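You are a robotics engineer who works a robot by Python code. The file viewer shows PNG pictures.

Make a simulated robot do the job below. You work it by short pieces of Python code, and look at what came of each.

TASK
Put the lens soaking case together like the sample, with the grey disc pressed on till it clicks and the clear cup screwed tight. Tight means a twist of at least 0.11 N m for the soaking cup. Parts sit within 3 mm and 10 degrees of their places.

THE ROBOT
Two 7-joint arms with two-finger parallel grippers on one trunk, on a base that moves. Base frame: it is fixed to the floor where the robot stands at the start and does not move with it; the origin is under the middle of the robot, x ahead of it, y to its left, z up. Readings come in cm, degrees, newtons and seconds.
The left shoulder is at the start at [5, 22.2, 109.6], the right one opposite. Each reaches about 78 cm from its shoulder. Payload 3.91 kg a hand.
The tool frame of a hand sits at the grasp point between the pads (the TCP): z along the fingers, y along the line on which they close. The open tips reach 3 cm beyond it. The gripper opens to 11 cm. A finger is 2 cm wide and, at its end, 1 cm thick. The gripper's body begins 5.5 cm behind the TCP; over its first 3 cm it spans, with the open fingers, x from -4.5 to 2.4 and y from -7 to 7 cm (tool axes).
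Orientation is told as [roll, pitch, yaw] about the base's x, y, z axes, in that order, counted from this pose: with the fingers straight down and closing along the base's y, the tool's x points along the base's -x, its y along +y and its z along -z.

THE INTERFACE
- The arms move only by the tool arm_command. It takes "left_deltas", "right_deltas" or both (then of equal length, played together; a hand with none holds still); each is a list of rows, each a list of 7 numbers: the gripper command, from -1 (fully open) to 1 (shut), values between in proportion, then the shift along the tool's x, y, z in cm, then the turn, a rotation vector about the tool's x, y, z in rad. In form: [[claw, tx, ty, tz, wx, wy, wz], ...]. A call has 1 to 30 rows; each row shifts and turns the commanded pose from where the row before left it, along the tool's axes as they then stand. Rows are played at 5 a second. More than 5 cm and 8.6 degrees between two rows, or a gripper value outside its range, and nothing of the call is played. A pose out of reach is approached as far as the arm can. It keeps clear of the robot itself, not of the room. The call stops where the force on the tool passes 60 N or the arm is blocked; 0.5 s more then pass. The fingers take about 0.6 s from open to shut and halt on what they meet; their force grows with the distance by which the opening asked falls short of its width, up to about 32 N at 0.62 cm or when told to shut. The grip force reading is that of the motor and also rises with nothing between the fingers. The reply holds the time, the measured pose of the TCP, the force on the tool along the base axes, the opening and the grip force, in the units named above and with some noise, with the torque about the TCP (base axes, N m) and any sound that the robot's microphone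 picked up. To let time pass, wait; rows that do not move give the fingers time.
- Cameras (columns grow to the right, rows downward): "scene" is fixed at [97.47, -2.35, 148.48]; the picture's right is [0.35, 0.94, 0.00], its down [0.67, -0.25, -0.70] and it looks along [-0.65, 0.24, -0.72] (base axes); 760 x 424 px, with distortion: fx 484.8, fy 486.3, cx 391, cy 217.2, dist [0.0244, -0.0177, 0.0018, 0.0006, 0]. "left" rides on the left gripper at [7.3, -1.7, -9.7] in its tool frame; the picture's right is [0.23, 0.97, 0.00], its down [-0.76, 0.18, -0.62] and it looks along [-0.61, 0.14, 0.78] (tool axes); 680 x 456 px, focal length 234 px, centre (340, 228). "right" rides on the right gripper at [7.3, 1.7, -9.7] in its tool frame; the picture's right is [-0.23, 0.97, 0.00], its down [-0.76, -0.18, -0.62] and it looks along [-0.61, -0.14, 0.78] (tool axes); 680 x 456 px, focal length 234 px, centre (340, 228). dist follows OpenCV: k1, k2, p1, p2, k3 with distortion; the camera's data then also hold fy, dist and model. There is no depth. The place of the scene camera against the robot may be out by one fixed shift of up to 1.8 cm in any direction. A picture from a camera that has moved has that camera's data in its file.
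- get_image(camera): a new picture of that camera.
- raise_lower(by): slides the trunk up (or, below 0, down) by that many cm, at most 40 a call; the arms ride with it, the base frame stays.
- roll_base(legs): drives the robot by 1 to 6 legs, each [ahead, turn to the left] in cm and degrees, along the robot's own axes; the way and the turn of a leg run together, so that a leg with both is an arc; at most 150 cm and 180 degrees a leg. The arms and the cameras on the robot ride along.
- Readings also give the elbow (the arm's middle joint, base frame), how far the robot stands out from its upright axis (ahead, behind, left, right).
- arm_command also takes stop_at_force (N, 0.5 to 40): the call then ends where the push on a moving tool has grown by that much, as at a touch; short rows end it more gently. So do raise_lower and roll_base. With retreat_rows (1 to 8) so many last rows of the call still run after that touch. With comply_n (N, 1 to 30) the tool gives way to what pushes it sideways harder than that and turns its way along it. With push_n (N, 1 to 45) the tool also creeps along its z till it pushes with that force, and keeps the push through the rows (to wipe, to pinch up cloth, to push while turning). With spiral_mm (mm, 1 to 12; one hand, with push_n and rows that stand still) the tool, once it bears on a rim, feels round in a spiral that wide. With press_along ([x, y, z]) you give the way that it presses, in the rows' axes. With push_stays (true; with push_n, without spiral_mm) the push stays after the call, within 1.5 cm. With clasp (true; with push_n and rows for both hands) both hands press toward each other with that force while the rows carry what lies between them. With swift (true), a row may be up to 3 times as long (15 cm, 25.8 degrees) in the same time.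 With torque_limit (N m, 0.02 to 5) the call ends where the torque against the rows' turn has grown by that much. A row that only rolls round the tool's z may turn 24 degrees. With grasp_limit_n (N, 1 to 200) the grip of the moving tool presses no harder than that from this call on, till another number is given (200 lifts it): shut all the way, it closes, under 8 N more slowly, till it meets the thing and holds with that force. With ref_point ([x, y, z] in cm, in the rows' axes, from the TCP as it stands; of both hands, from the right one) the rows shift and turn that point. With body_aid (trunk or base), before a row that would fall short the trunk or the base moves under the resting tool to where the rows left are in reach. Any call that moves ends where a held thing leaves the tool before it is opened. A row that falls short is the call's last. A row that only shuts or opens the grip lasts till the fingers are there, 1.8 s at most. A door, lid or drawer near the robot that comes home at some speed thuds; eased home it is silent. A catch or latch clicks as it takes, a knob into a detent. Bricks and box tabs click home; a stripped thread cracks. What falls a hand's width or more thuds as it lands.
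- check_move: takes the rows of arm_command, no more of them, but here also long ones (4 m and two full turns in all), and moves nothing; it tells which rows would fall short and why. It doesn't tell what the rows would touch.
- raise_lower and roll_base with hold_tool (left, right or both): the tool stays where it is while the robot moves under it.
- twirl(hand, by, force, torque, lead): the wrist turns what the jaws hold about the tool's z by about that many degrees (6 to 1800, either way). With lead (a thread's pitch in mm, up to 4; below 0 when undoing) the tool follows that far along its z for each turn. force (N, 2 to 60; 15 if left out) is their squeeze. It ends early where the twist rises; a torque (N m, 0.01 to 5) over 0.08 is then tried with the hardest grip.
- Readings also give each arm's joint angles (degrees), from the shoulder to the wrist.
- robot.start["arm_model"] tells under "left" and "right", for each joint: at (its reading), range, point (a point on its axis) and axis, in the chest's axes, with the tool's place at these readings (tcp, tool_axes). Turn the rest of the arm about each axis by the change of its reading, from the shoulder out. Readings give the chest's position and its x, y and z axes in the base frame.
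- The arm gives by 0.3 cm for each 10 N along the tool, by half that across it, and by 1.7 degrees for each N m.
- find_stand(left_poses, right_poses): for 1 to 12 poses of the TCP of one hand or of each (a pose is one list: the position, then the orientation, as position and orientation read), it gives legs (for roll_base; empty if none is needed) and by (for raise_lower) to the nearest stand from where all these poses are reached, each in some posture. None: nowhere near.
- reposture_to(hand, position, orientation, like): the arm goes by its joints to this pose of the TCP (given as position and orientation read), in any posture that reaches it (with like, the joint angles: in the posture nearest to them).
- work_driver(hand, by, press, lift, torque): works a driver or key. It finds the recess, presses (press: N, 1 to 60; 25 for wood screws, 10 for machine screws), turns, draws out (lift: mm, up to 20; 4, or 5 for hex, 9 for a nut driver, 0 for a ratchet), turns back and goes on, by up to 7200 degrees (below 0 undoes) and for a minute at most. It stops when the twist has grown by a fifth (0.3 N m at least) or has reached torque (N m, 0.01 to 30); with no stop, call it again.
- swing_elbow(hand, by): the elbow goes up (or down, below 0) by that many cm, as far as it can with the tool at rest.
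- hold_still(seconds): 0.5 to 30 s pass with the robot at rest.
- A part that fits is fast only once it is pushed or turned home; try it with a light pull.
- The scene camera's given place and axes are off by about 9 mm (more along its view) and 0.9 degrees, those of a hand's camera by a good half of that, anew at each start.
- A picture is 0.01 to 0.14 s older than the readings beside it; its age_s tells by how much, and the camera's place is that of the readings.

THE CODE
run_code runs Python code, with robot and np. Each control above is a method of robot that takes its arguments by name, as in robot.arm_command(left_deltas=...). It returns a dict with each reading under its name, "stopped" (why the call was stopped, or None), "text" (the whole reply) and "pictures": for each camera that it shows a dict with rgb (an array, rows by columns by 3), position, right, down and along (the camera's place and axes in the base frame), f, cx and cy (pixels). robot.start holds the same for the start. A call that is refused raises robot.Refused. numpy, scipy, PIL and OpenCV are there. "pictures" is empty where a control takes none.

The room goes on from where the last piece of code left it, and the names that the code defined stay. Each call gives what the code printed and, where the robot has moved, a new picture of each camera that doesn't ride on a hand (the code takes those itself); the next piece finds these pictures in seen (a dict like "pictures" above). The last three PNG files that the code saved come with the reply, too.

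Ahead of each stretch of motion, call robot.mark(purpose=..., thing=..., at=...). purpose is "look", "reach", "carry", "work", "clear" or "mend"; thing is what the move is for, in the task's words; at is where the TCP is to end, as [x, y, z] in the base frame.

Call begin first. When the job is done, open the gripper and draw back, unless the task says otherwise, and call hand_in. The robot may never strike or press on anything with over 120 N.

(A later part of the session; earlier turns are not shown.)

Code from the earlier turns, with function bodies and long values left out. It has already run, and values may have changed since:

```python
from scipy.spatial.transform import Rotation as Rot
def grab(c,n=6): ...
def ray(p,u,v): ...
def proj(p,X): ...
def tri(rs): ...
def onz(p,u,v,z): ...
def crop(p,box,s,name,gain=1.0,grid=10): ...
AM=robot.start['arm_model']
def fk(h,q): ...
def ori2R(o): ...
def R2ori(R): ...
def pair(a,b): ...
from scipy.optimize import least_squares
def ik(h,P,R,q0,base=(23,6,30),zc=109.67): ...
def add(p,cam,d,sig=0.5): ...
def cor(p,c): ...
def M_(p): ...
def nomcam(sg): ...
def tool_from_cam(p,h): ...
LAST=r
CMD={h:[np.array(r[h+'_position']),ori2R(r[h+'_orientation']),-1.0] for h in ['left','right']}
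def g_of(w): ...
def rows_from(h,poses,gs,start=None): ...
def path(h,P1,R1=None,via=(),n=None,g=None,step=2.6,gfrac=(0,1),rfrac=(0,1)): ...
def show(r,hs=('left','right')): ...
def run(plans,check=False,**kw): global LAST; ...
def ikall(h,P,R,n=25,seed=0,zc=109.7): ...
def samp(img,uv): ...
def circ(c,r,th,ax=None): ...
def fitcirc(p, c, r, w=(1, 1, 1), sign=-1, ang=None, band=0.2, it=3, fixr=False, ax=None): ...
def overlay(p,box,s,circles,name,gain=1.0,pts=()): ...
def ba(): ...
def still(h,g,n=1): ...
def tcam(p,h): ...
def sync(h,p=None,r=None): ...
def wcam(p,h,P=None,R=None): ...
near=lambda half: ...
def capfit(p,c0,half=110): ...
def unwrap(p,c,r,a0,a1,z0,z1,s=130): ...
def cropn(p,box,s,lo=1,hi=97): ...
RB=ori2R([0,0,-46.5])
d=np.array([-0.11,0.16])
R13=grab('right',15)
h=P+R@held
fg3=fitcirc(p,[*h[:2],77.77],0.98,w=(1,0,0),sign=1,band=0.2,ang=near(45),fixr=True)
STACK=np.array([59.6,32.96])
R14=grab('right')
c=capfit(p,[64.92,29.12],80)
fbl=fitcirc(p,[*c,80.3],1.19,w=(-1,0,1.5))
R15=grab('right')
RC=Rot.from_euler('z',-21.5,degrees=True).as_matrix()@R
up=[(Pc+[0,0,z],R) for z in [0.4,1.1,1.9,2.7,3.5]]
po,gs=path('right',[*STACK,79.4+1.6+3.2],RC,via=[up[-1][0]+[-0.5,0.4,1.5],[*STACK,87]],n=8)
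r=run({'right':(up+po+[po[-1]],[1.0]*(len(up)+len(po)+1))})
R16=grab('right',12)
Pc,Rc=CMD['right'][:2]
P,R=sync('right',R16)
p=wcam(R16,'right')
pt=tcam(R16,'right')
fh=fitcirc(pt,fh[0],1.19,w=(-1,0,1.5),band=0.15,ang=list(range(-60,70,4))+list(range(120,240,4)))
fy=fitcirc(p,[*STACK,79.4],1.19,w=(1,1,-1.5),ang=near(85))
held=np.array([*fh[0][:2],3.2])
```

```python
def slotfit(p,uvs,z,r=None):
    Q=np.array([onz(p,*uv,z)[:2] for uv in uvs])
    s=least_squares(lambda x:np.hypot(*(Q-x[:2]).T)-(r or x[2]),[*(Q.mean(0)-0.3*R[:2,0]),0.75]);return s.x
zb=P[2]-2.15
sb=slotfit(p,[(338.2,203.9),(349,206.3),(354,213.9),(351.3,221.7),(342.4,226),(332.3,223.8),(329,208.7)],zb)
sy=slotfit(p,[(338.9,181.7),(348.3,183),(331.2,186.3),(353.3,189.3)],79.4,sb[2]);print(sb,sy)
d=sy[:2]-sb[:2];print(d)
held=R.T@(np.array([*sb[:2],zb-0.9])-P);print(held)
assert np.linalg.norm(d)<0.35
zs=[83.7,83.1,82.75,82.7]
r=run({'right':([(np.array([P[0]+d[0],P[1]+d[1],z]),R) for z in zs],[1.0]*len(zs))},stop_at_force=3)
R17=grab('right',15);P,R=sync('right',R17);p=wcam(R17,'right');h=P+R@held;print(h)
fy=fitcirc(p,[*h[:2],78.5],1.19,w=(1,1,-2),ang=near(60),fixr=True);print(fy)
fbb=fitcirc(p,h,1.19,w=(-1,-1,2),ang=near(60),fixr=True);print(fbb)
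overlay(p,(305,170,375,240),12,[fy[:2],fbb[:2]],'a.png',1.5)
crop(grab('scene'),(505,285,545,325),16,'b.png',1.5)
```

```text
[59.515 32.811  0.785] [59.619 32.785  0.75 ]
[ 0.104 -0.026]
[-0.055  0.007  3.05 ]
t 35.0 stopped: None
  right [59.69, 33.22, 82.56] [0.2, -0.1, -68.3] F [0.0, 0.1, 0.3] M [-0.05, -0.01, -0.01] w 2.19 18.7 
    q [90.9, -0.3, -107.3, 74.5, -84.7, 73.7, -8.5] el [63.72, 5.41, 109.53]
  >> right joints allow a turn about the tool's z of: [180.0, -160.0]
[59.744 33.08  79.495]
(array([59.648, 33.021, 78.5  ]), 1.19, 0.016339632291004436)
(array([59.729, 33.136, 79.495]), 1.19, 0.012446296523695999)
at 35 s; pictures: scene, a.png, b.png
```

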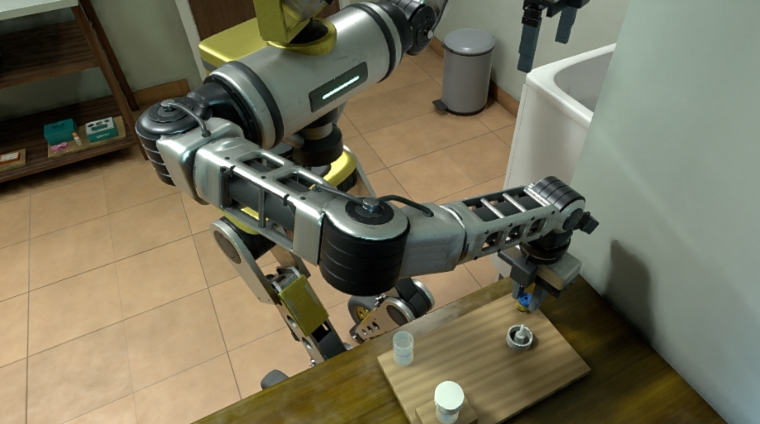

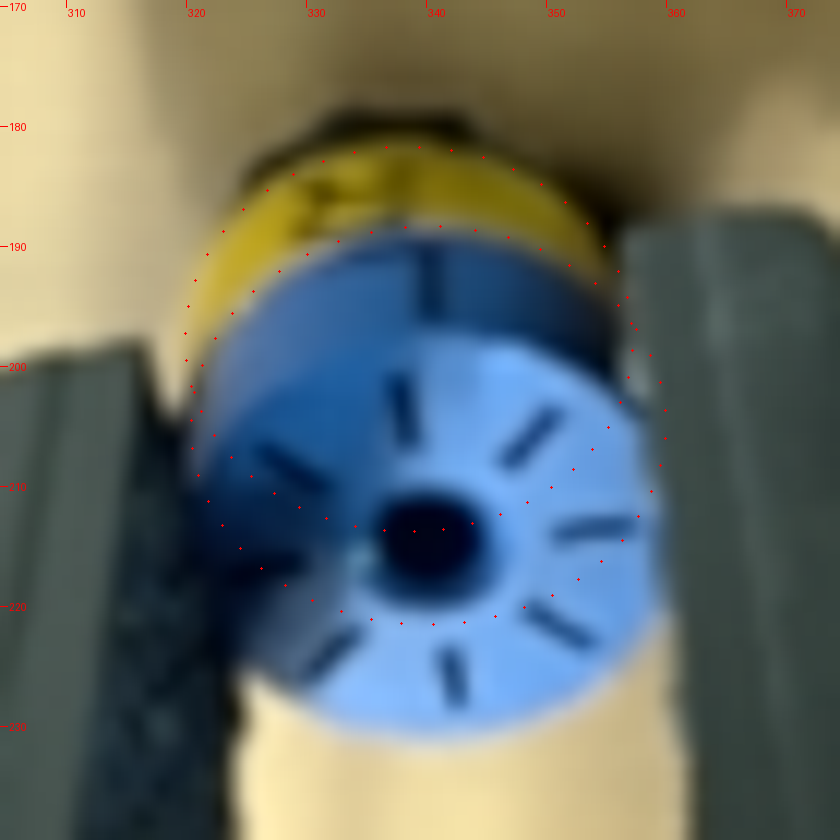

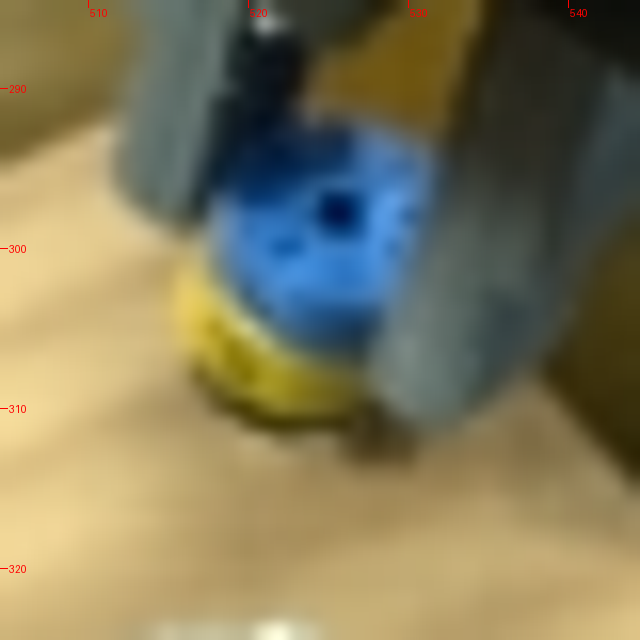

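```python
d=np.array([-0.085,-0.05])
r=run({'right':([(P+[d[0],d[1],0.0],R),(P+[d[0],d[1],-0.1],R)],[1.0]*2)},stop_at_force=3)
R17=grab('right',15);P,R=sync('right',R17);p=wcam(R17,'right');h=P+R@held;print(h)
fy=fitcirc(p,[*h[:2],78.5],1.19,w=(1,1,-2),ang=near(60),fixr=True);print(fy)
fbb=fitcirc(p,h,1.19,w=(-1,-1,2),ang=near(60),fixr=True);print(fbb)
overlay(p,(305,170,375,240),12,[fy[:2],fbb[:2]],'a.png',1.5)
crop(grab('scene'),(505,285,545,325),16,'b.png',1.5)
```

```text
t 35.6 stopped: None
  right [59.54, 32.81, 82.46] [0.2, -0.1, -68.2] F [-1.2, -0.1, 0.2] M [-0.02, -0.01, -0.01] w 2.19 17.9 
    q [91.0, -0.1, -107.3, 75.2, -84.8, 73.6, -8.1] el [63.85, 5.66, 109.35]
  >> right joints allow a turn about the tool's z of: [180.0, -160.0]
[59.564 32.804 79.433]
(array([59.621, 32.892, 78.5  ]), 1.19, 0.016353793461869714)
(array([59.572, 32.86 , 79.433]), 1.19, 0.00764668239201316)
at 36 s; pictures: scene, a.png, b.png
```

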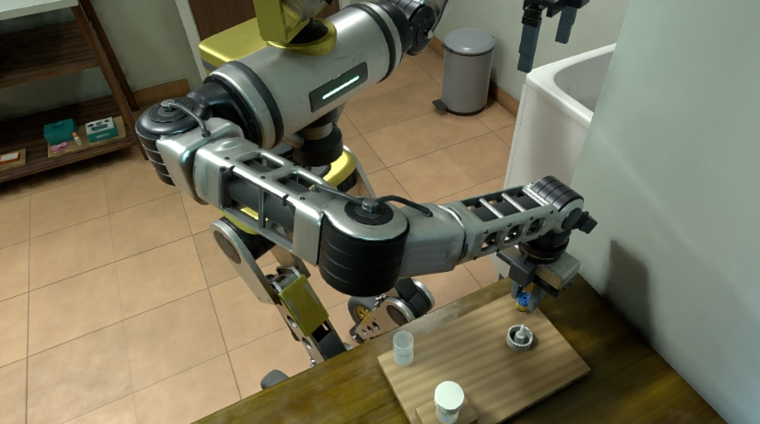

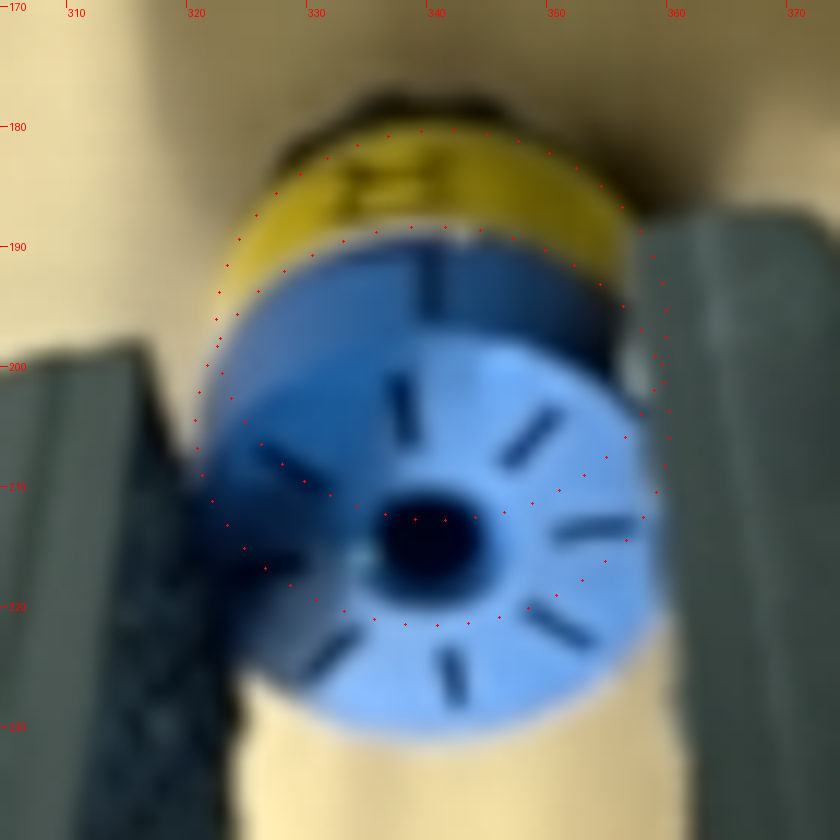

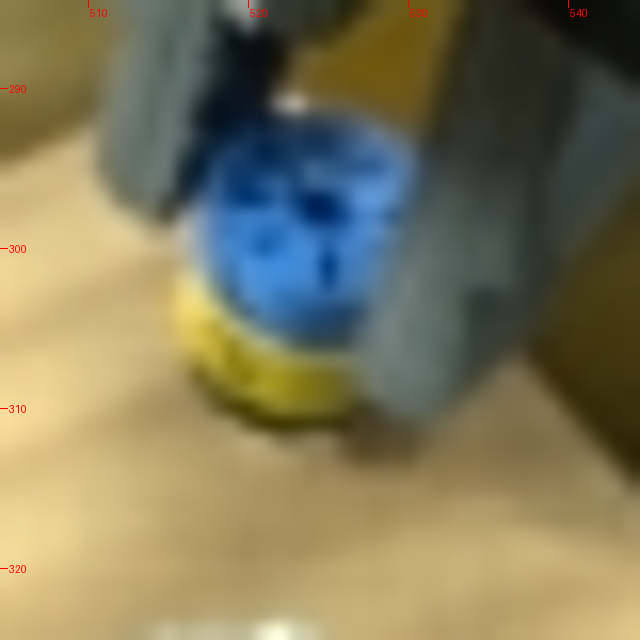

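```python
def side(head,tilt,roll=0): return ori2R([0,-(90-tilt),head])@Rot.from_euler('z',roll,degrees=True).as_matrix()
print(side(0,30),side(0,30,180))
CH=np.array([23.8,6.2,109.7]);RCH=Rot.from_euler('z',29.2,degrees=True).as_matrix()
def wfk(h,q):
    p,r_,pts=fk(h,q);return RCH@p+CH,RCH@r_,pts@RCH.T+CH
def walld(P):
    u=np.array([0.99,0.135]);v=np.array([-0.135,0.99]);d=np.array(P)[:2]-[49.5,46.5]
    return np.hypot(max(-d@u,0),max(-d@v,0))
CAP=np.array([64.8,29.05])
qL=np.array(LAST['left_joint angles'])
for head,tilt in [(0,35),(-15,35)]:
    Rg=side(head,tilt,180);Pg=np.array([*CAP,81.2])-2.1*Rg[:,2];Pp=Pg-7*Rg[:,2]+[0,0,3]
    print(head,tilt,Pp)
    for q,el in ikall('left',Pp,Rg,14):
        tr=[wfk('left',qL+(q-qL)*t) for t in np.linspace(0,1,21)]
        a=tr[0][0];b=tr[-1][0];u=(b-a)/np.linalg.norm(b-a)
        print('  ',q.round(),el.round(),'dev',round(max(np.linalg.norm(np.cross(t[0]-a,u)) for t in tr),1),'wall tip',round(min(walld(t[0]+3*t[1][:,2]) for t in tr),1),'wr',round(min(walld(t[2][5]) for t in tr),1),'el',round(min(walld(t[2][3]) for t in tr),1),'zmin',round(min(t[0][2] for t in tr),1))
for head,tilt in [(-20,20),(-40,25)]:
    Rg=side(head,tilt,180);Pg=np.array([61.05,10.85,79.6])-1.8*Rg[:,2]
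    print('cup',head,tilt)
    for q,el in ikall('left',Pg,Rg,12): print('  ',q.round(),el.round())
```

```text
[[-0.5    0.     0.866]
 [ 0.     1.     0.   ]
 [-0.866  0.    -0.5  ]] [[ 0.5    0.     0.866]
 [ 0.    -1.     0.   ]
 [ 0.866  0.    -0.5  ]]
0 35 [57.346 29.05  89.42 ]
   [ 105.   29. -128.  135.   13.  -62.  -71.] [ 34.  52. 115.] dev 14.0 wall tip 6.4 wr 8.6 el 14.9 zmin 89.4
   [  31.   31.  -54.  135.   12.  -78. -138.] [23. 47. 88.] dev 15.0 wall tip 0.5 wr 10.7 el 25.8 zmin 89.4
   [ -1. -11. -23. 135.  -1. -84. 168.] [22. 23. 81.] dev 16.6 wall tip 0.0 wr 12.7 el 35.7 zmin 89.1
   [  74.   40.  -97.  135.   15.  -69. -101.] [ 29.  55. 103.] dev 13.7 wall tip 4.9 wr 9.6 el 19.5 zmin 89.4
-15 35 [57.6   30.979 89.42 ]
   [ 103.   43. -127.  131.   12.  -38.  -90.] [ 28.  56. 114.] dev 10.9 wall tip 6.4 wr 8.4 el 20.4 zmin 89.4
   [  40.   45.  -57.  131.   33.  -57. -148.] [21. 53. 93.] dev 14.3 wall tip 1.4 wr 9.6 el 27.5 zmin 89.4
   [  8.   6. -18. 131.  27. -84. 167.] [22. 33. 81.] dev 18.6 wall tip 0.0 wr 10.5 el 30.9 zmin 89.4
   [  29.   38.  -44.  131. -146.   64.   21.] [20. 49. 89.] dev 17.6 wall tip 0.0 wr 9.8 el 28.6 zmin 87.2
   [  65.   51.  -84.  131.   29.  -48. -129.] [ 23.  56. 101.] dev 12.7 wall tip 4.4 wr 9.3 el 25.1 zmin 89.4
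   [  58.   50.  -78.  131. -150.   50.   47.] [22. 55. 99.] dev 18.1 wall tip 0.0 wr 9.4 el 25.7 zmin 89.0
cup -20 20
   [  65.   11. -118.  113.  -23.  -61.  -81.] [38. 44. 96.]
   [  21.   16.  -75.  113.  -18.  -43. -135.] [24. 39. 83.]
   [-16.  -9. -39. 113.   9. -39. 153.] [14. 20. 81.]
   [ -24.  -20.  -32.  113. -164.   42.  -48.] [14. 14. 84.]
   [ 16.  14. -69. 113. 164.  42.  38.] [22. 37. 82.]
cup -40 25
   [  75.   17. -119.  111.  -19.  -32.  -84.] [ 38.  47. 101.]
   [  3.   3. -42. 111.  34. -52. 150.] [20. 30. 80.]
   [  16.   14.  -56.  111. -148.   43.  -11.] [22. 37. 82.]
   [  72.   18. -116.  111.  164.   31.   90.] [ 37.  48. 100.]
at 36 s; pictures: none, as the robot has not moved
```

```python
def ikn(h,P,R,q0):
    rg=np.array(AM[h]['range'])
    def f(q):
        p,r_,_=wfk(h,q);return np.r_[p-P,20*Rot.from_matrix(r_@R.T).as_rotvec(),0.002*(q-q0)]
    s=least_squares(f,np.clip(q0,rg[:,0]+.5,rg[:,1]-.5),bounds=(rg[:,0],rg[:,1]));return s.x,np.linalg.norm(s.fun[:6])
def handpts(p,R,sg):
    Q=np.array([[0,0,3],[2.4,6,-5.5],[2.4,-6,-5.5],[-2.4,6,-5.5],[-2.4,-6,-5.5],[-4.5,0,-6],[10,2*sg,-11],[2.4,6,-10],[2.4,-6,-10],[-2.4,6,-10],[-2.4,-6,-10]])
    return p+Q@R.T
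def simj(q0,q):
    tr=[wfk('left',q0+(q-q0)*t) for t in np.linspace(0,1,21)]
    a=tr[0][0];b=tr[-1][0];u=(b-a)/np.linalg.norm(b-a)
    print('  ',q.round(),tr[-1][2][3].round(),'dev',round(max(np.linalg.norm(np.cross(t[0]-a,u)) for t in tr),1),'wall hand',round(min(walld(x) for t in tr for x in handpts(t[0],t[1],-1)),1),'wr',round(min(walld(t[2][5]) for t in tr),1),'fore',round(min(walld(t[2][3]*s+t[2][5]*(1-s)) for t in tr for s in np.linspace(0,1,8)),1),'zmin',round(min(handpts(t[0],t[1],-1)[:,2].min() for t in tr),1))
    return tr
for P0 in [[35.8,44.6,112.06],[40,32,108],[42,28,108]]:
    q0,e=ikn('left',np.array(P0),ori2R([0,0,29.3]),qL);print(P0,q0.round(),e)
    for head,tilt,like in [(0,35,[85,38,-108,135,14,-66,-90]),(0,35,[60,38,-83,135,14,-72,-112]),(0,45,[75,38,-98,135,0,-72,-100])]:
        Rg=side(head,tilt,180);Pg=np.array([*CAP,81.2])-2.1*Rg[:,2];Pp=Pg-5*Rg[:,2]+[0,-1,4]
        q,e=ikn('left',Pp,Rg,np.array(like,float));tr=simj(q0,q)
        qg,e=ikn('left',Pg,Rg,q);t=wfk('left',qg);print('      grasp',qg.round(),t[2][3].round(),'fore',round(min(walld(t[2][3]*s+t[2][5]*(1-s)) for s in np.linspace(0,1,12)),1))
print(np.array([t[0] for t in tr]).round()[::2])
```

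```text
[35.8, 44.6, 112.06] [  -3.  124.   34.  120.  -46.   95. -136.] 4.914900422599512e-06
   [  85.   34. -108.  131.   16.  -67.  -91.] [ 32.  54. 107.] dev 14.0 wall hand 0.0 wr 8.2 fore 8.2 zmin 87.6
      grasp [  77.   30. -111.  116.    8.  -57.  -89.] [ 33.  52. 103.] fore 10.8
   [  60.   36.  -83.  131.   15.  -73. -112.] [29. 53. 97.] dev 14.8 wall hand 0.0 wr 8.9 fore 8.9 zmin 87.6
      grasp [  55.   33.  -86.  116.    8.  -60. -112.] [29. 51. 95.] fore 12.7
   [  79.   33.  -93.  127.   35.  -72. -107.] [ 32.  53. 105.] dev 17.0 wall hand 0.0 wr 6.9 fore 6.9 zmin 88.1
      grasp [  72.   30.  -98.  114.   26.  -61. -108.] [ 33.  52. 101.] fore 10.1
[40, 32, 108] [ -12.  145.   47.  129.  -35.   73. -120.] 0.0005483641011576331
   [  85.   34. -108.  131.   16.  -67.  -91.] [ 32.  54. 107.] dev 19.7 wall hand 0.0 wr 9.5 fore 9.5 zmin 87.6
      grasp [  77.   30. -111.  116.    8.  -57.  -89.] [ 33.  52. 103.] fore 10.8
   [  60.   36.  -83.  131.   15.  -73. -112.] [29. 53. 97.] dev 21.4 wall hand 0.0 wr 10.1 fore 10.1 zmin 87.6
      grasp [  55.   33.  -86.  116.    8.  -60. -112.] [29. 51. 95.] fore 12.7
   [  79.   33.  -93.  127.   35.  -72. -107.] [ 32.  53. 105.] dev 23.1 wall hand 0.0 wr 7.9 fore 7.9 zmin 88.1
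      grasp [  72.   30.  -98.  114.   26.  -61. -108.] [ 33.  52. 101.] fore 10.1
[42, 28, 108] [ -26.  147.   64.  126.  -39.   76. -106.] 0.0019898369226945584
   [  85.   34. -108.  131.   16.  -67.  -91.] [ 32.  54. 107.] dev 23.1 wall hand 0.0 wr 9.2 fore 9.2 zmin 87.6
      grasp [  77.   30. -111.  116.    8.  -57.  -89.] [ 33.  52. 103.] fore 10.8
   [  60.   36.  -83.  131.   15.  -73. -112.] [29. 53. 97.] dev 24.9 wall hand 0.0 wr 9.8 fore 9.8 zmin 87.6
      grasp [  55.   33.  -86.  116.    8.  -60. -112.] [29. 51. 95.] fore 12.7
   [  79.   33.  -93.  127.   35.  -72. -107.] [ 32.  53. 105.] dev 26.6 wall hand 0.0 wr 7.7 fore 7.7 zmin 88.1
      grasp [  72.   30.  -98.  114.   26.  -61. -108.] [ 33.  52. 101.] fore 10.1
[[ 42.  28. 108.]
 [ 44.  30. 111.]
 [ 47.  34. 114.]
 [ 48.  39. 118.]
 [ 50.  45. 120.]
 [ 51.  50. 118.]
 [ 55.  51. 114.]
 [ 59.  48. 108.]
 [ 62.  41. 102.]
 [ 63.  33.  96.]
 [ 60.  28.  90.]]
at 36 s; pictures: none, as the robot has not moved
```

```python
res=[]
def simq(q0,q):
    tr=[wfk('left',q0+(q-q0)*t) for t in np.linspace(0,1,16)]
    a=tr[0][0];b=tr[-1][0];u=(b-a)/np.linalg.norm(b-a)
    return (round(min(walld(x) for t in tr for x in handpts(t[0],t[1],-1)),1),round(min(walld(t[2][5]) for t in tr),1),round(max(np.linalg.norm(np.cross(t[0]-a,u)) for t in tr),1))
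print('now',simq(qL,qL+0.01))
for Pp in [[58,27,89],[54,24,92],[50,24,95],[46,26,98]]:
  for head,tilt in [(0,45),(-20,45),(0,65),(20,50)]:
    for like in [[75,40,-98,130,-140,70,-90],[45,40,-68,130,-140,80,-110]]:
        q,e=ikn('left',np.array(Pp,float),side(head,tilt,0),np.array(like,float))
        print(Pp,head,tilt,q.round(),round(e,2),simq(qL,q))
```

```text
now (np.float64(9.6), np.float64(13.8), np.float64(0.0))
[58, 27, 89] 0 45 [  82.   33.  -99.  130. -148.   72. -100.] 0.0 (np.float64(0.0), np.float64(7.9), np.float64(17.6))
[58, 27, 89] 0 45 [  56.   31.  -74.  130. -153.   83. -121.] 0.0 (np.float64(0.0), np.float64(8.2), np.float64(19.5))
[58, 27, 89] -20 45 [  86.   40. -102.  128. -138.   49. -123.] 0.0 (np.float64(0.0), np.float64(7.3), np.float64(16.5))
[58, 27, 89] -20 45 [  57.   39.  -71.  128. -138.   65. -144.] 0.0 (np.float64(0.0), np.float64(7.7), np.float64(17.5))
[58, 27, 89] 0 65 [  86.   28.  -93.  120. -118.   77. -113.] 0.0 (np.float64(0.0), np.float64(4.4), np.float64(14.4))
[58, 27, 89] 0 65 [  63.   24.  -70.  120. -129.   95. -126.] 0.0 (np.float64(0.0), np.float64(4.6), np.float64(17.1))
[58, 27, 89] 20 50 [  82.   22.  -97.  126. -141.   90.  -84.] 0.0 (np.float64(0.0), np.float64(6.1), np.float64(17.2))
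[58, 27, 89] 20 50 [  58.   21.  -75.  126. -155.  103. -104.] 0.0 (np.float64(0.8), np.float64(7.0), np.float64(20.4))
[54, 24, 92] 0 45 [  85.   29.  -97.  140. -145.   82.  -94.] 0.0 (np.float64(2.2), np.float64(10.1), np.float64(16.3))
[54, 24, 92] 0 45 [  58.   27.  -74.  140. -152.   95. -114.] 0.0 (np.float64(2.4), np.float64(10.5), np.float64(18.8))
[54, 24, 92] -20 45 [  87.   39.  -98.  139. -138.   59. -116.] 0.0 (np.float64(0.8), np.float64(10.4), np.float64(15.4))
[54, 24, 92] -20 45 [  58.   37.  -70.  139. -139.   75. -136.] 0.0 (np.float64(1.9), np.float64(10.6), np.float64(16.8))
[54, 24, 92] 0 65 [  89.   25.  -90.  129. -115.   83. -104.] 0.0 (np.float64(1.6), np.float64(7.1), np.float64(13.0))
[54, 24, 92] 0 65 [  65.   21.  -69.  129. -126.  103. -116.] 0.0 (np.float64(1.5), np.float64(7.2), np.float64(16.0))
[54, 24, 92] 20 50 [  85.   18.  -94.  134. -136.  100.  -76.] 0.0 (np.float64(2.5), np.float64(8.5), np.float64(15.8))
[54, 24, 92] 20 50 [  60.   16.  -75.  134. -152.  115.  -97.] 0.0 (np.float64(2.4), np.float64(8.5), np.float64(19.6))
[50, 24, 95] 0 45 [  90.   28.  -92.  144. -134.   88.  -92.] 1.84 (np.float64(3.6), np.float64(11.5), np.float64(14.2))
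[50, 24, 95] 0 45 [  63.   24.  -70.  144. -143.  105. -110.] 1.84 (np.float64(3.9), np.float64(11.5), np.float64(17.0))
[50, 24, 95] -20 45 [  89.   43.  -92.  144. -128.   64. -119.] 1.49 (np.float64(2.7), np.float64(12.2), np.float64(13.3))
[50, 24, 95] -20 45 [  57.   37.  -61.  144. -130.   84. -136.] 1.49 (np.float64(4.0), np.float64(12.3), np.float64(15.1))
[50, 24, 95] 0 65 [  93.   28.  -87.  137. -109.   87. -100.] 0.0 (np.float64(3.7), np.float64(9.8), np.float64(11.2))
[50, 24, 95] 0 65 [  69.   23.  -66.  137. -119.  109. -109.] 0.0 (np.float64(4.2), np.float64(9.8), np.float64(14.3))
[50, 24, 95] 20 50 [  90.   18.  -90.  142. -128.  105.  -71.] 0.0 (np.float64(4.7), np.float64(10.6), np.float64(13.9))
[50, 24, 95] 20 50 [  77.   18.  -81.  142. -135.  115.  -79.] 0.0 (np.float64(4.8), np.float64(10.7), np.float64(15.9))
[46, 26, 98] 0 45 [  87.   31.  -74.  144. -117.   97. -101.] 4.99 (np.float64(4.7), np.float64(12.3), np.float64(12.0))
[46, 26, 98] 0 45 [  65.   22.  -57.  144. -126.  115. -112.] 4.99 (np.float64(5.0), np.float64(12.0), np.float64(14.5))
[46, 26, 98] -20 45 [  80.   49.  -69.  144. -107.   72. -135.] 4.25 (np.float64(4.2), np.float64(13.3), np.float64(10.7))
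[46, 26, 98] -20 45 [  50.   33.  -39.  144. -114.   99. -145.] 4.25 (np.float64(4.5), np.float64(13.1), np.float64(12.8))
[46, 26, 98] 0 65 [  97.   35.  -80.  144.  -99.   89. -100.] 0.33 (np.float64(6.2), np.float64(12.8), np.float64(9.3))
[46, 26, 98] 0 65 [  73.   27.  -59.  144. -107.  111. -105.] 0.33 (np.float64(6.6), np.float64(12.6), np.float64(11.9))
[46, 26, 98] 20 50 [  93.   20.  -81.  144. -113.  111.  -71.] 2.53 (np.float64(6.1), np.float64(11.9), np.float64(11.8))
[46, 26, 98] 20 50 [  88.   19.  -78.  144. -116.  115.  -73.] 2.53 (np.float64(6.1), np.float64(11.8), np.float64(12.5))
at 36 s; pictures: none, as the robot has not moved
```

```python
for Pp in [[40,34,99],[43,32,97],[42,36,96],[45,32,94],[44,28,100]]:
  for head,tilt in [(15,85),(10,72)]:
    for like in [[85,45,-75,135,-90,85,-110],[60,45,-50,135,-90,95,-120]]:
        q,e=ikn('left',np.array(Pp,float),side(head,tilt,0),np.array(like,float))
        print(Pp,head,tilt,q.round(),round(e,2),np.array(simq(qL,q)),wfk('left',q)[2][3].round())
```

```text
[40, 34, 99] 15 85 [  94.   53.  -72.  141.  -77.  100. -105.] 0.0 [ 9.  13.6  7.7] [ 23.  57. 112.]
[40, 34, 99] 15 85 [  75.   47.  -52.  141.  -80.  114. -102.] 0.0 [ 9.3 13.5  8.6] [ 26.  56. 105.]
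[40, 34, 99] 10 72 [  86.   54.  -62.  144.  -84.  101. -110.] 2.06 [ 8.8 13.8  8.2] [ 23.  57. 109.]
[40, 34, 99] 10 72 [  70.   46.  -44.  144.  -88.  115. -109.] 2.06 [ 9.  13.8  9.2] [ 26.  56. 103.]
[43, 32, 97] 15 85 [  92.   45.  -76.  137.  -83.   98. -102.] 0.0 [ 7.  11.3  8.6] [ 27.  56. 111.]
[43, 32, 97] 15 85 [  73.   39.  -57.  137.  -88.  114. -101.] 0.0 [ 7.4 11.1 10. ] [ 29.  55. 104.]
[43, 32, 97] 10 72 [  89.   48.  -73.  144.  -93.   96. -104.] 0.8 [ 7.4 13.6  9.2] [ 26.  57. 110.]
[43, 32, 97] 10 72 [  69.   40.  -53.  144.  -98.  113. -106.] 0.8 [ 7.8 13.4 10.7] [ 28.  55. 102.]
[42, 36, 96] 15 85 [  89.   55.  -76.  138.  -85.   98. -111.] 0.0 [ 7.  11.8  8.8] [ 22.  57. 110.]
[42, 36, 96] 15 85 [  69.   49.  -53.  138.  -90.  112. -111.] 0.0 [ 7.4 11.7  9.8] [ 24.  56. 103.]
[42, 36, 96] 10 72 [  85.   59.  -72.  144.  -94.   93. -116.] 0.96 [ 7.4 13.8  9.3] [ 20.  58. 109.]
[42, 36, 96] 10 72 [  62.   51.  -46.  144.  -99.  109. -118.] 0.96 [ 7.8 13.8 10.2] [ 22.  56. 102.]
[45, 32, 94] 15 85 [  88.   43.  -80.  134.  -90.   96. -104.] 0.0 [5.4 9.6 9.7] [ 28.  56. 109.]
[45, 32, 94] 15 85 [  69.   38.  -60.  134.  -96.  112. -105.] 0.0 [ 6.   9.5 11.3] [ 29.  54. 102.]
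[45, 32, 94] 10 72 [  86.   47.  -80.  143. -103.   92. -104.] 0.0 [ 6.3 12.6 10.5] [ 26.  57. 109.]
[45, 32, 94] 10 72 [  66.   42.  -59.  143. -108.  108. -109.] 0.0 [ 6.8 12.6 11.9] [ 27.  55. 101.]
[44, 28, 100] 15 85 [ 98.  35. -75. 134. -77.  99. -94.] 0.0 [ 6.5 10.4  7.6] [ 32.  54. 114.]
[44, 28, 100] 15 85 [ 81.  29. -59. 134. -82. 114. -91.] 0.0 [ 7.  10.1  9.2] [ 34.  52. 107.]
[44, 28, 100] 10 72 [ 98.  38. -74. 143. -88.  97. -94.] 0.0 [ 7.4 13.5  8.1] [ 31.  54. 114.]
[44, 28, 100] 10 72 [ 80.  31. -57. 143. -92. 113. -94.] 0.0 [ 7.8 13.   9.8] [ 34.  53. 106.]
at 36 s; pictures: none, as the robot has not moved
```

```python
def dirv(head,el): return np.array([np.cos(np.radians(head))*np.cos(np.radians(el)),np.sin(np.radians(head))*np.cos(np.radians(el)),np.sin(np.radians(el))])
H=np.array([61,17,95.]);D=dirv(-58,20);RH=side(122,20,180)
robot.mark(purpose='clear',thing='blue lens basket',at=[float(x) for x in H+7*D])
P1=P+[0.015,0.03,-0.04]
r=run({'right':([(P1,R),(P1,R)],[1.0,g_of(3.8)])})
R18=grab('right',12);W18=wcam(R18,'right',np.array(r['right_position']),ori2R(r['right_orientation']))
crop(R18,(305,170,375,240),10,'a.png',1.3)
pl=path('right',H+7*D,RH,via=[P1+[0,0,9],P1+[0,-2,15]],g=g_of(5.4),rfrac=(0.15,1),gfrac=(0.3,1),n=17)
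c=run({'right':pl},check=True)
if 'every row' in c['text']: r=run({'right':pl})
S19=grab('scene');L19=grab('left')
crop(L19,(160,135,240,195),12,'b.png',1.2)
```

```text
t 36.2 stopped: None
  right [59.57, 33.0, 82.51] [0.2, -0.1, -68.3] F [-0.2, 0.6, 0.4] M [-0.02, 0.0, 0.0] w 3.8 0.1 
    q [90.8, -0.3, -107.3, 74.8, -84.8, 73.5, -8.3] el [64.17, 5.53, 109.6]
  >> right joints allow a turn about the tool's z of: [180.0, -160.0]
every row is in reach
t 40.1 stopped: None
  right [64.63, 11.58, 97.4] [0.3, 70.0, -57.7] F [-0.4, 0.3, 0.0] M [0.02, -0.06, -0.01] w 5.3 0.0 
    q [63.2, 70.8, -69.8, 111.4, -33.2, 55.3, -77.9] el [62.22, -29.33, 105.24]
  >> right joints allow a turn about the tool's z of: [280.0, -100.0]
at 40 s; pictures: scene, a.png, b.png
```

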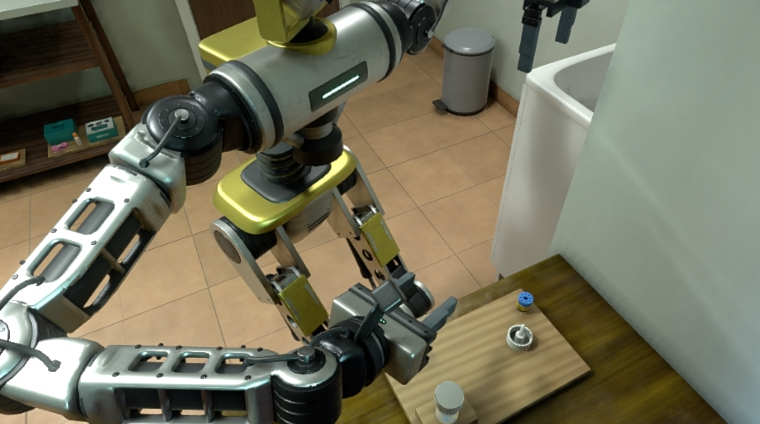

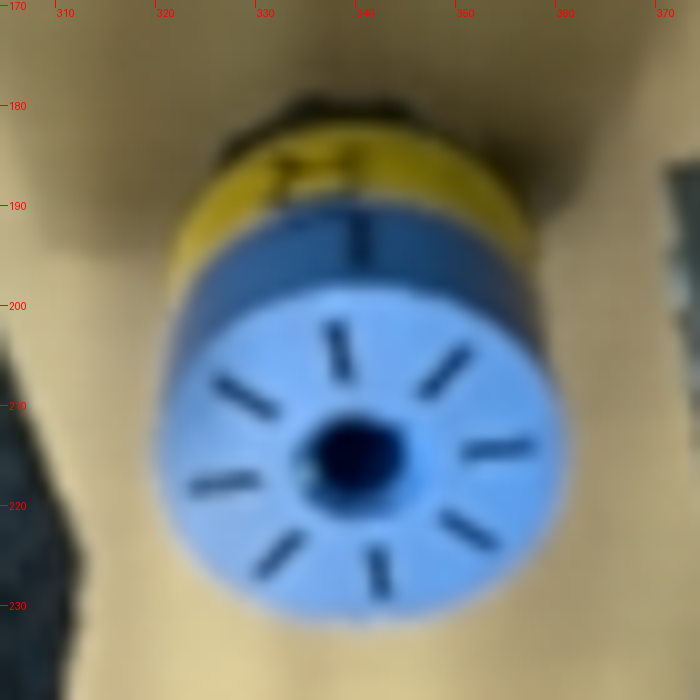

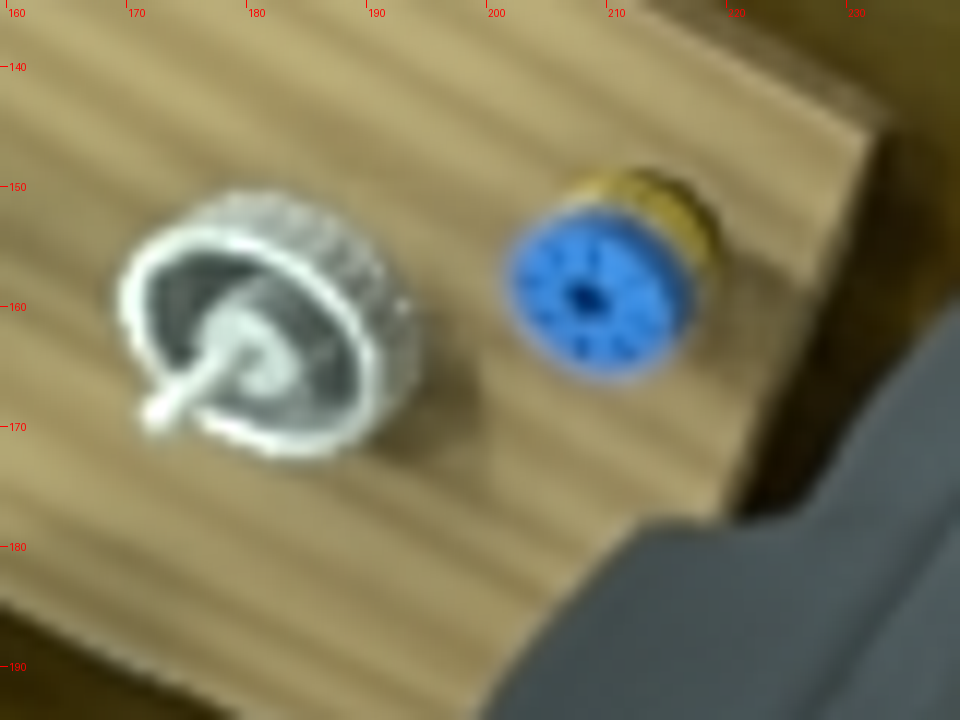

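```python
Pp=np.array([43.5,31.5,97]);Rp=side(15,81,0)
q,e=ikn('left',Pp,Rp,np.array([82,43,-68,140,-91,105,-102.]));print(q.round(),e,simq(qL,q))
robot.mark(purpose='reach',thing='white cap with stem',at=[63.3,29.2,82.7])
r=robot.reposture_to(hand='left',position=[float(x) for x in Pp],orientation=[float(x) for x in R2ori(Rp)],like=[float(x) for x in q]);LAST=r
show(r);print(r['chest position'])
L20=grab('left');P,R=sync('left',L20)
crop(L20,(0,0,680,330),2,'a.png',1.2,50)
```

```text
[ 83.  42. -67. 139. -89. 105. -99.] 6.233321931497388e-05 (np.float64(7.1), np.float64(11.8), np.float64(9.5))
t 43.5 stopped: None
  left [43.5, 31.53, 96.95] [0.2, -9.2, 14.7] F [-0.9, 0.6, -0.5] M [0.03, -0.01, -0.01] w 10.98 0.0 
    q [81.7, 41.7, -66.2, 139.0, -89.5, 105.4, -99.6] el [28.77, 55.47, 107.29]
  right [64.62, 11.59, 97.39] [0.3, 70.1, -57.7] F [-0.2, 0.3, 0.8] M [-0.03, 0.0, 0.03] w 5.3 0.0 
    q [64.2, 70.9, -71.1, 111.4, -32.7, 55.0, -78.4] el [61.89, -29.53, 105.25]
[23.81, 6.21, 109.87]
at 44 s; pictures: scene, a.png
```

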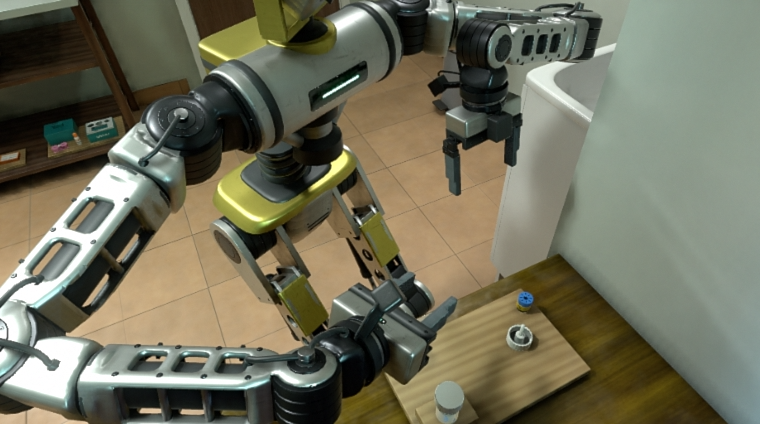

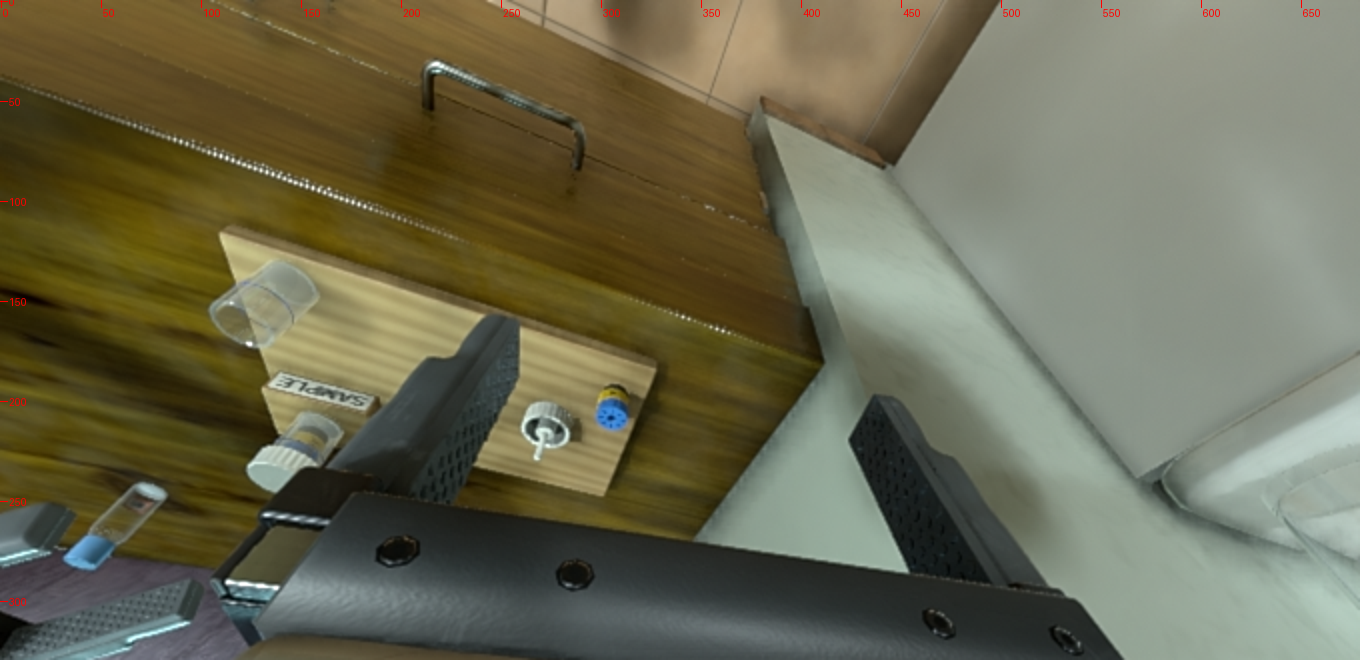

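```python
def interp(a,b,n):
    rv=Rot.from_matrix(a[1].T@b[1]).as_rotvec()
    return [(a[0]+(b[0]-a[0])*t,a[1]@Rot.from_rotvec(rv*t).as_matrix()) for t in np.linspace(0,1,n+1)[1:]]
def simpath(h,poses,q0,every=1):
    q=np.array(q0,float);wm=99;em=0
    for i,(p_,R_) in enumerate(poses):
        q,e=ikn(h,p_,R_,q);t=wfk(h,q);em=max(em,e)
        wm=min(wm,min(walld(t[2][3]*s+t[2][5]*(1-s)) for s in np.linspace(0,1,12)))
    print('    q',q.round(),'el',t[2][3].round(),'wr',t[2][5].round(),'forearm-wall',round(wm,1),'err',round(em,2));return q
Rg=side(-5,45,0);G=np.array([*CAP,81.2]);Pg=G-2.0*Rg[:,2];Pp=Pg-4.5*Rg[:,2]
dt=Rg.T@np.array([0,0,-1.]);ct=Rg.T@(np.array([*CAP,77.75])-Pg);print(dt,ct)
cur=(CMD['left'][0],CMD['left'][1])
q1=simpath('left',interp(cur,(Pp,Rg),8)+interp((Pp,Rg),(Pg,Rg),2)+[(Pg+[0,0,4],Rg)],LAST['left_joint angles'])
ax=np.cross([0,0,-1.],D);Rmin=Rot.from_rotvec(ax/np.linalg.norm(ax)*np.arccos(-D[2])).as_matrix()@Rg
Rcup=side(-55,28,180);Pcup=np.array([61.05,10.85,79.7])-1.8*Rcup[:,2]
for a in [-60,-30,0,30,60,90]:
    Rl=Rot.from_rotvec(D*np.radians(a)).as_matrix()@Rmin;Pl=H-Rl@ct
    print(a,'z',Rl[:,2],'x',Rl[:,0],'turn',np.degrees(Rot.from_matrix(Rg.T@Rl).magnitude()).round(),np.degrees(Rot.from_matrix(Rcup.T@Rl).magnitude()).round())
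    seg1=interp((Pg+[0,0,4],Rg),(Pl,Rl),10);seg2=[(Pl-6*D,Rl)]+interp((Pl-6*D,Rl),(Pcup-6*Rcup[:,2],Rcup),6)+[(Pcup,Rcup)]
    q2=simpath('left',seg1,q1);q3=simpath('left',seg2,q2)
    po=[(Pp,Rg),(Pg,Rg),(Pg+[0,0,4],Rg)]+seg1+seg2
    run({'left':(po,[0.5]*len(po))},check=True)
```

```text
[0.707 0.    0.707] [ 2.44 -0.    4.44]
    q [  66.   33.  -84.  117. -147.   64. -124.] el [31. 52. 99.] wr [ 50.  30. 100.] forearm-wall 10.1 err 0.0
-60 z [ 0.954 -0.299 -0.018] x [-0.25  -0.828  0.501] turn 120.0 66.0
    q [  -5.   10.  -37.  133. -164.   35.  -69.] el [14. 31. 80.] wr [39. 26. 94.] forearm-wall 10.5 err 0.0
    q [  12.    4.  -40.  105. -128.   63.  -43.] el [24. 32. 81.] wr [51. 26. 89.] forearm-wall 16.4 err 0.0
every row is in reach
-30 z [ 0.932 -0.167  0.323] x [-0.227 -0.96   0.161] turn 113.0 96.0
    q [ -11.    8.  -39.  121. -163.   -1.  -99.] el [12. 28. 80.] wr [40. 23. 87.] forearm-wall 10.8 err 0.0
    q [   7.   -3.  -33.  105. -133.   70.  -50.] el [23. 28. 80.] wr [51. 26. 89.] forearm-wall 16.4 err 0.0
left hand would fall short: row 13, 16 (row 13: the arm would meet the robot's body; short by 1.0 cm and 9.0 degrees; another posture of the arm reaches the last pose; with body_aid the robot looks for a place from which the rows are in reach)
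0 z [ 0.754 -0.141  0.642] x [-0.05  -0.986 -0.158] turn 110.0 126.0
    q [  -0.   11.  -48.  103. -161.  -37. -118.] el [16. 32. 80.] wr [43. 23. 80.] forearm-wall 11.1 err 0.0
    q [   3.  -10.  -28.  105. -137.   75.  -55.] el [23. 24. 81.] wr [51. 26. 89.] forearm-wall 16.4 err 0.0
left hand would fall short: row 16 (row 16: the arm would meet the robot's body; short by 0.3 cm and 3.0 degrees; another posture of the arm reaches the last pose; with body_aid the robot looks for a place from which the rows are in reach)
30 z [ 0.468 -0.228  0.853] x [ 0.236 -0.899 -0.37 ] turn 113.0 156.0
    q [  15.   10.  -56.   82. -164.  -66. -132.] el [23. 35. 81.] wr [49. 25. 76.] forearm-wall 11.3 err 0.0
    q [  68.   22. -106.  105.   39.  -12. -154.] el [36. 49. 99.] wr [51. 26. 89.] forearm-wall 10.4 err 0.0
every row is in reach
60 z [ 0.152 -0.406  0.901] x [ 0.552 -0.721 -0.418] turn 120.0 174.0
    q [  32.    7.  -68.   63. -164.  -89. -152.] el [31. 38. 85.] wr [56. 28. 75.] forearm-wall 11.4 err 0.0
    q [ 148.  -23. -129.  131. -164.   37. -172.] el [ 37.  24. 132.] wr [ 42.  16. 105.] forearm-wall 7.8 err 31.05
left hand would fall short: row 15, 16, 17, 18, 19, 20, 21 (row 15: joint 5, 7 at its end (1 is at the shoulder); short by 0.3 cm and 4.0 degrees; another posture of the arm reaches the last pose; with body_aid the robot looks for a place from which the rows are in reach)
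90 z [-0.111 -0.625  0.773] x [ 0.815 -0.502 -0.289] turn 132.0 144.0
    q [  49.    4.  -82.   47. -164. -104. -172.] el [37. 39. 90.] wr [62. 33. 78.] forearm-wall 8.7 err 0.98
    q [ 148.  -23. -129.  131. -164.   37. -172.] el [ 37.  24. 132.] wr [ 42.  16. 105.] forearm-wall 6.4 err 32.05
left hand would fall short: row 13, 14, 15, 16, 17, 18, 19, 20, 21 (row 13: joint 5, 7 at its end (1 is at the shoulder); short by 0.9 cm and 10.0 degrees; another posture of the arm reaches the last pose; with body_aid the robot looks for a place from which the rows are in reach)
at 44 s; pictures: scene
```

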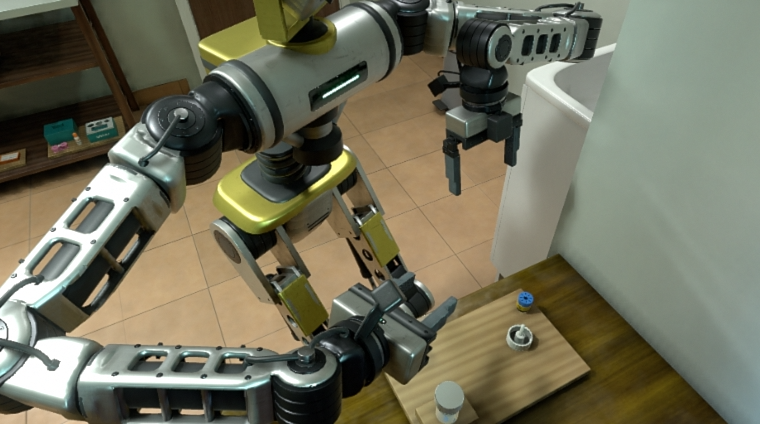

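```python
for a in [-90,-110,-130]:
    Rl=Rot.from_rotvec(D*np.radians(a)).as_matrix()@Rmin;Pl=H-Rl@ct
    print(a,'z',Rl[:,2],'x',Rl[:,0],'turn',np.degrees(Rot.from_matrix(Rg.T@Rl).magnitude()).round(),np.degrees(Rot.from_matrix(Rcup.T@Rl).magnitude()).round())
    seg1=interp((Pg+[0,0,4],Rg),(Pl,Rl),10);seg2=[(Pl-6*D,Rl)]+interp((Pl-6*D,Rl),(Pcup-6*Rcup[:,2],Rcup),6)+[(Pcup,Rcup)]
    q2=simpath('left',seg1,q1);q3=simpath('left',seg2,q2)
    po=[(Pp,Rg),(Pg,Rg),(Pg+[0,0,4],Rg)]+seg1+seg2
    run({'left':(po,[0.5]*len(po))},check=True)
Pp=Pg-3.5*Rg[:,2]
po,gs=path('left',Pp,Rg,via=[[53,28.5,94]],g=g_of(2.2),gfrac=(0,0.7),n=12,rfrac=(0.05,0.95))
c=run({'left':(po,gs)},check=True)
if 'every row' in c['text']:
    r=run({'left':(po,gs)})
    L21=grab('left');Pc,Rc=CMD['left'][:2];P,R=sync('left',L21);p=wcam(L21,'left');print(Pc,P)
    overlay(p,(280,130,440,260),7,[([*CAP,79.25],1.89),([*CAP,77.75],1.89),([*CAP,82.1],0.2),([*STACK,80.3],1.19)],'a.png',1.1)
    crop(grab('scene'),(420,170,600,370),5,'b.png',1.3)
```

```text
-90 z [ 0.815 -0.502 -0.289] x [-0.111 -0.625  0.773] turn 132.0 36.0
    q [  21.   25.  -43.  134. -144.   52.  -32.] el [22. 44. 85.] wr [ 42.  30. 100.] forearm-wall 10.2 err 0.0
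    q [  23.   14.  -54.  105. -123.   50.  -32.] el [26. 39. 83.] wr [51. 26. 89.] forearm-wall 15.2 err 0.0
every row is in reach
-110 z [ 0.65  -0.65  -0.394] x [ 0.054 -0.477  0.877] turn 142.0 17.0
    q [  34.   30.  -45.  127. -119.   54.  -25.] el [25. 48. 89.] wr [ 46.  33. 102.] forearm-wall 9.3 err 0.0
    q [  25.   15.  -57.  105. -122.   48.  -30.] el [26. 40. 84.] wr [51. 26. 89.] forearm-wall 10.8 err 0.0
every row is in reach
-130 z [ 0.449 -0.788 -0.422] x [ 0.256 -0.339  0.905] turn 152.0 6.0
    q [ 42.  31. -48. 116. -94.  57. -26.] el [27. 49. 91.] wr [ 50.  36. 103.] forearm-wall 7.0 err 0.0
    q [  28.   17.  -60.  105. -121.   45.  -28.] el [27. 41. 85.] wr [51. 26. 89.] forearm-wall 6.0 err 0.0
every row is in reach
every row is in reach
t 46.3 stopped: None
  left [60.93, 29.45, 85.09] [-0.3, -44.6, -4.3] F [0.7, -0.2, 0.5] M [-0.01, -0.02, 0.02] w 2.22 0.1 
    q [67.2, 36.0, -89.4, 120.7, -150.3, 62.4, -118.7] el [29.87, 53.55, 100.44]
  >> left joints allow a turn about the tool's z of: [110.0, -340.0]
[60.926 29.389 85.089] [60.931 29.434 85.123]
at 46 s; pictures: scene, a.png, b.png
```

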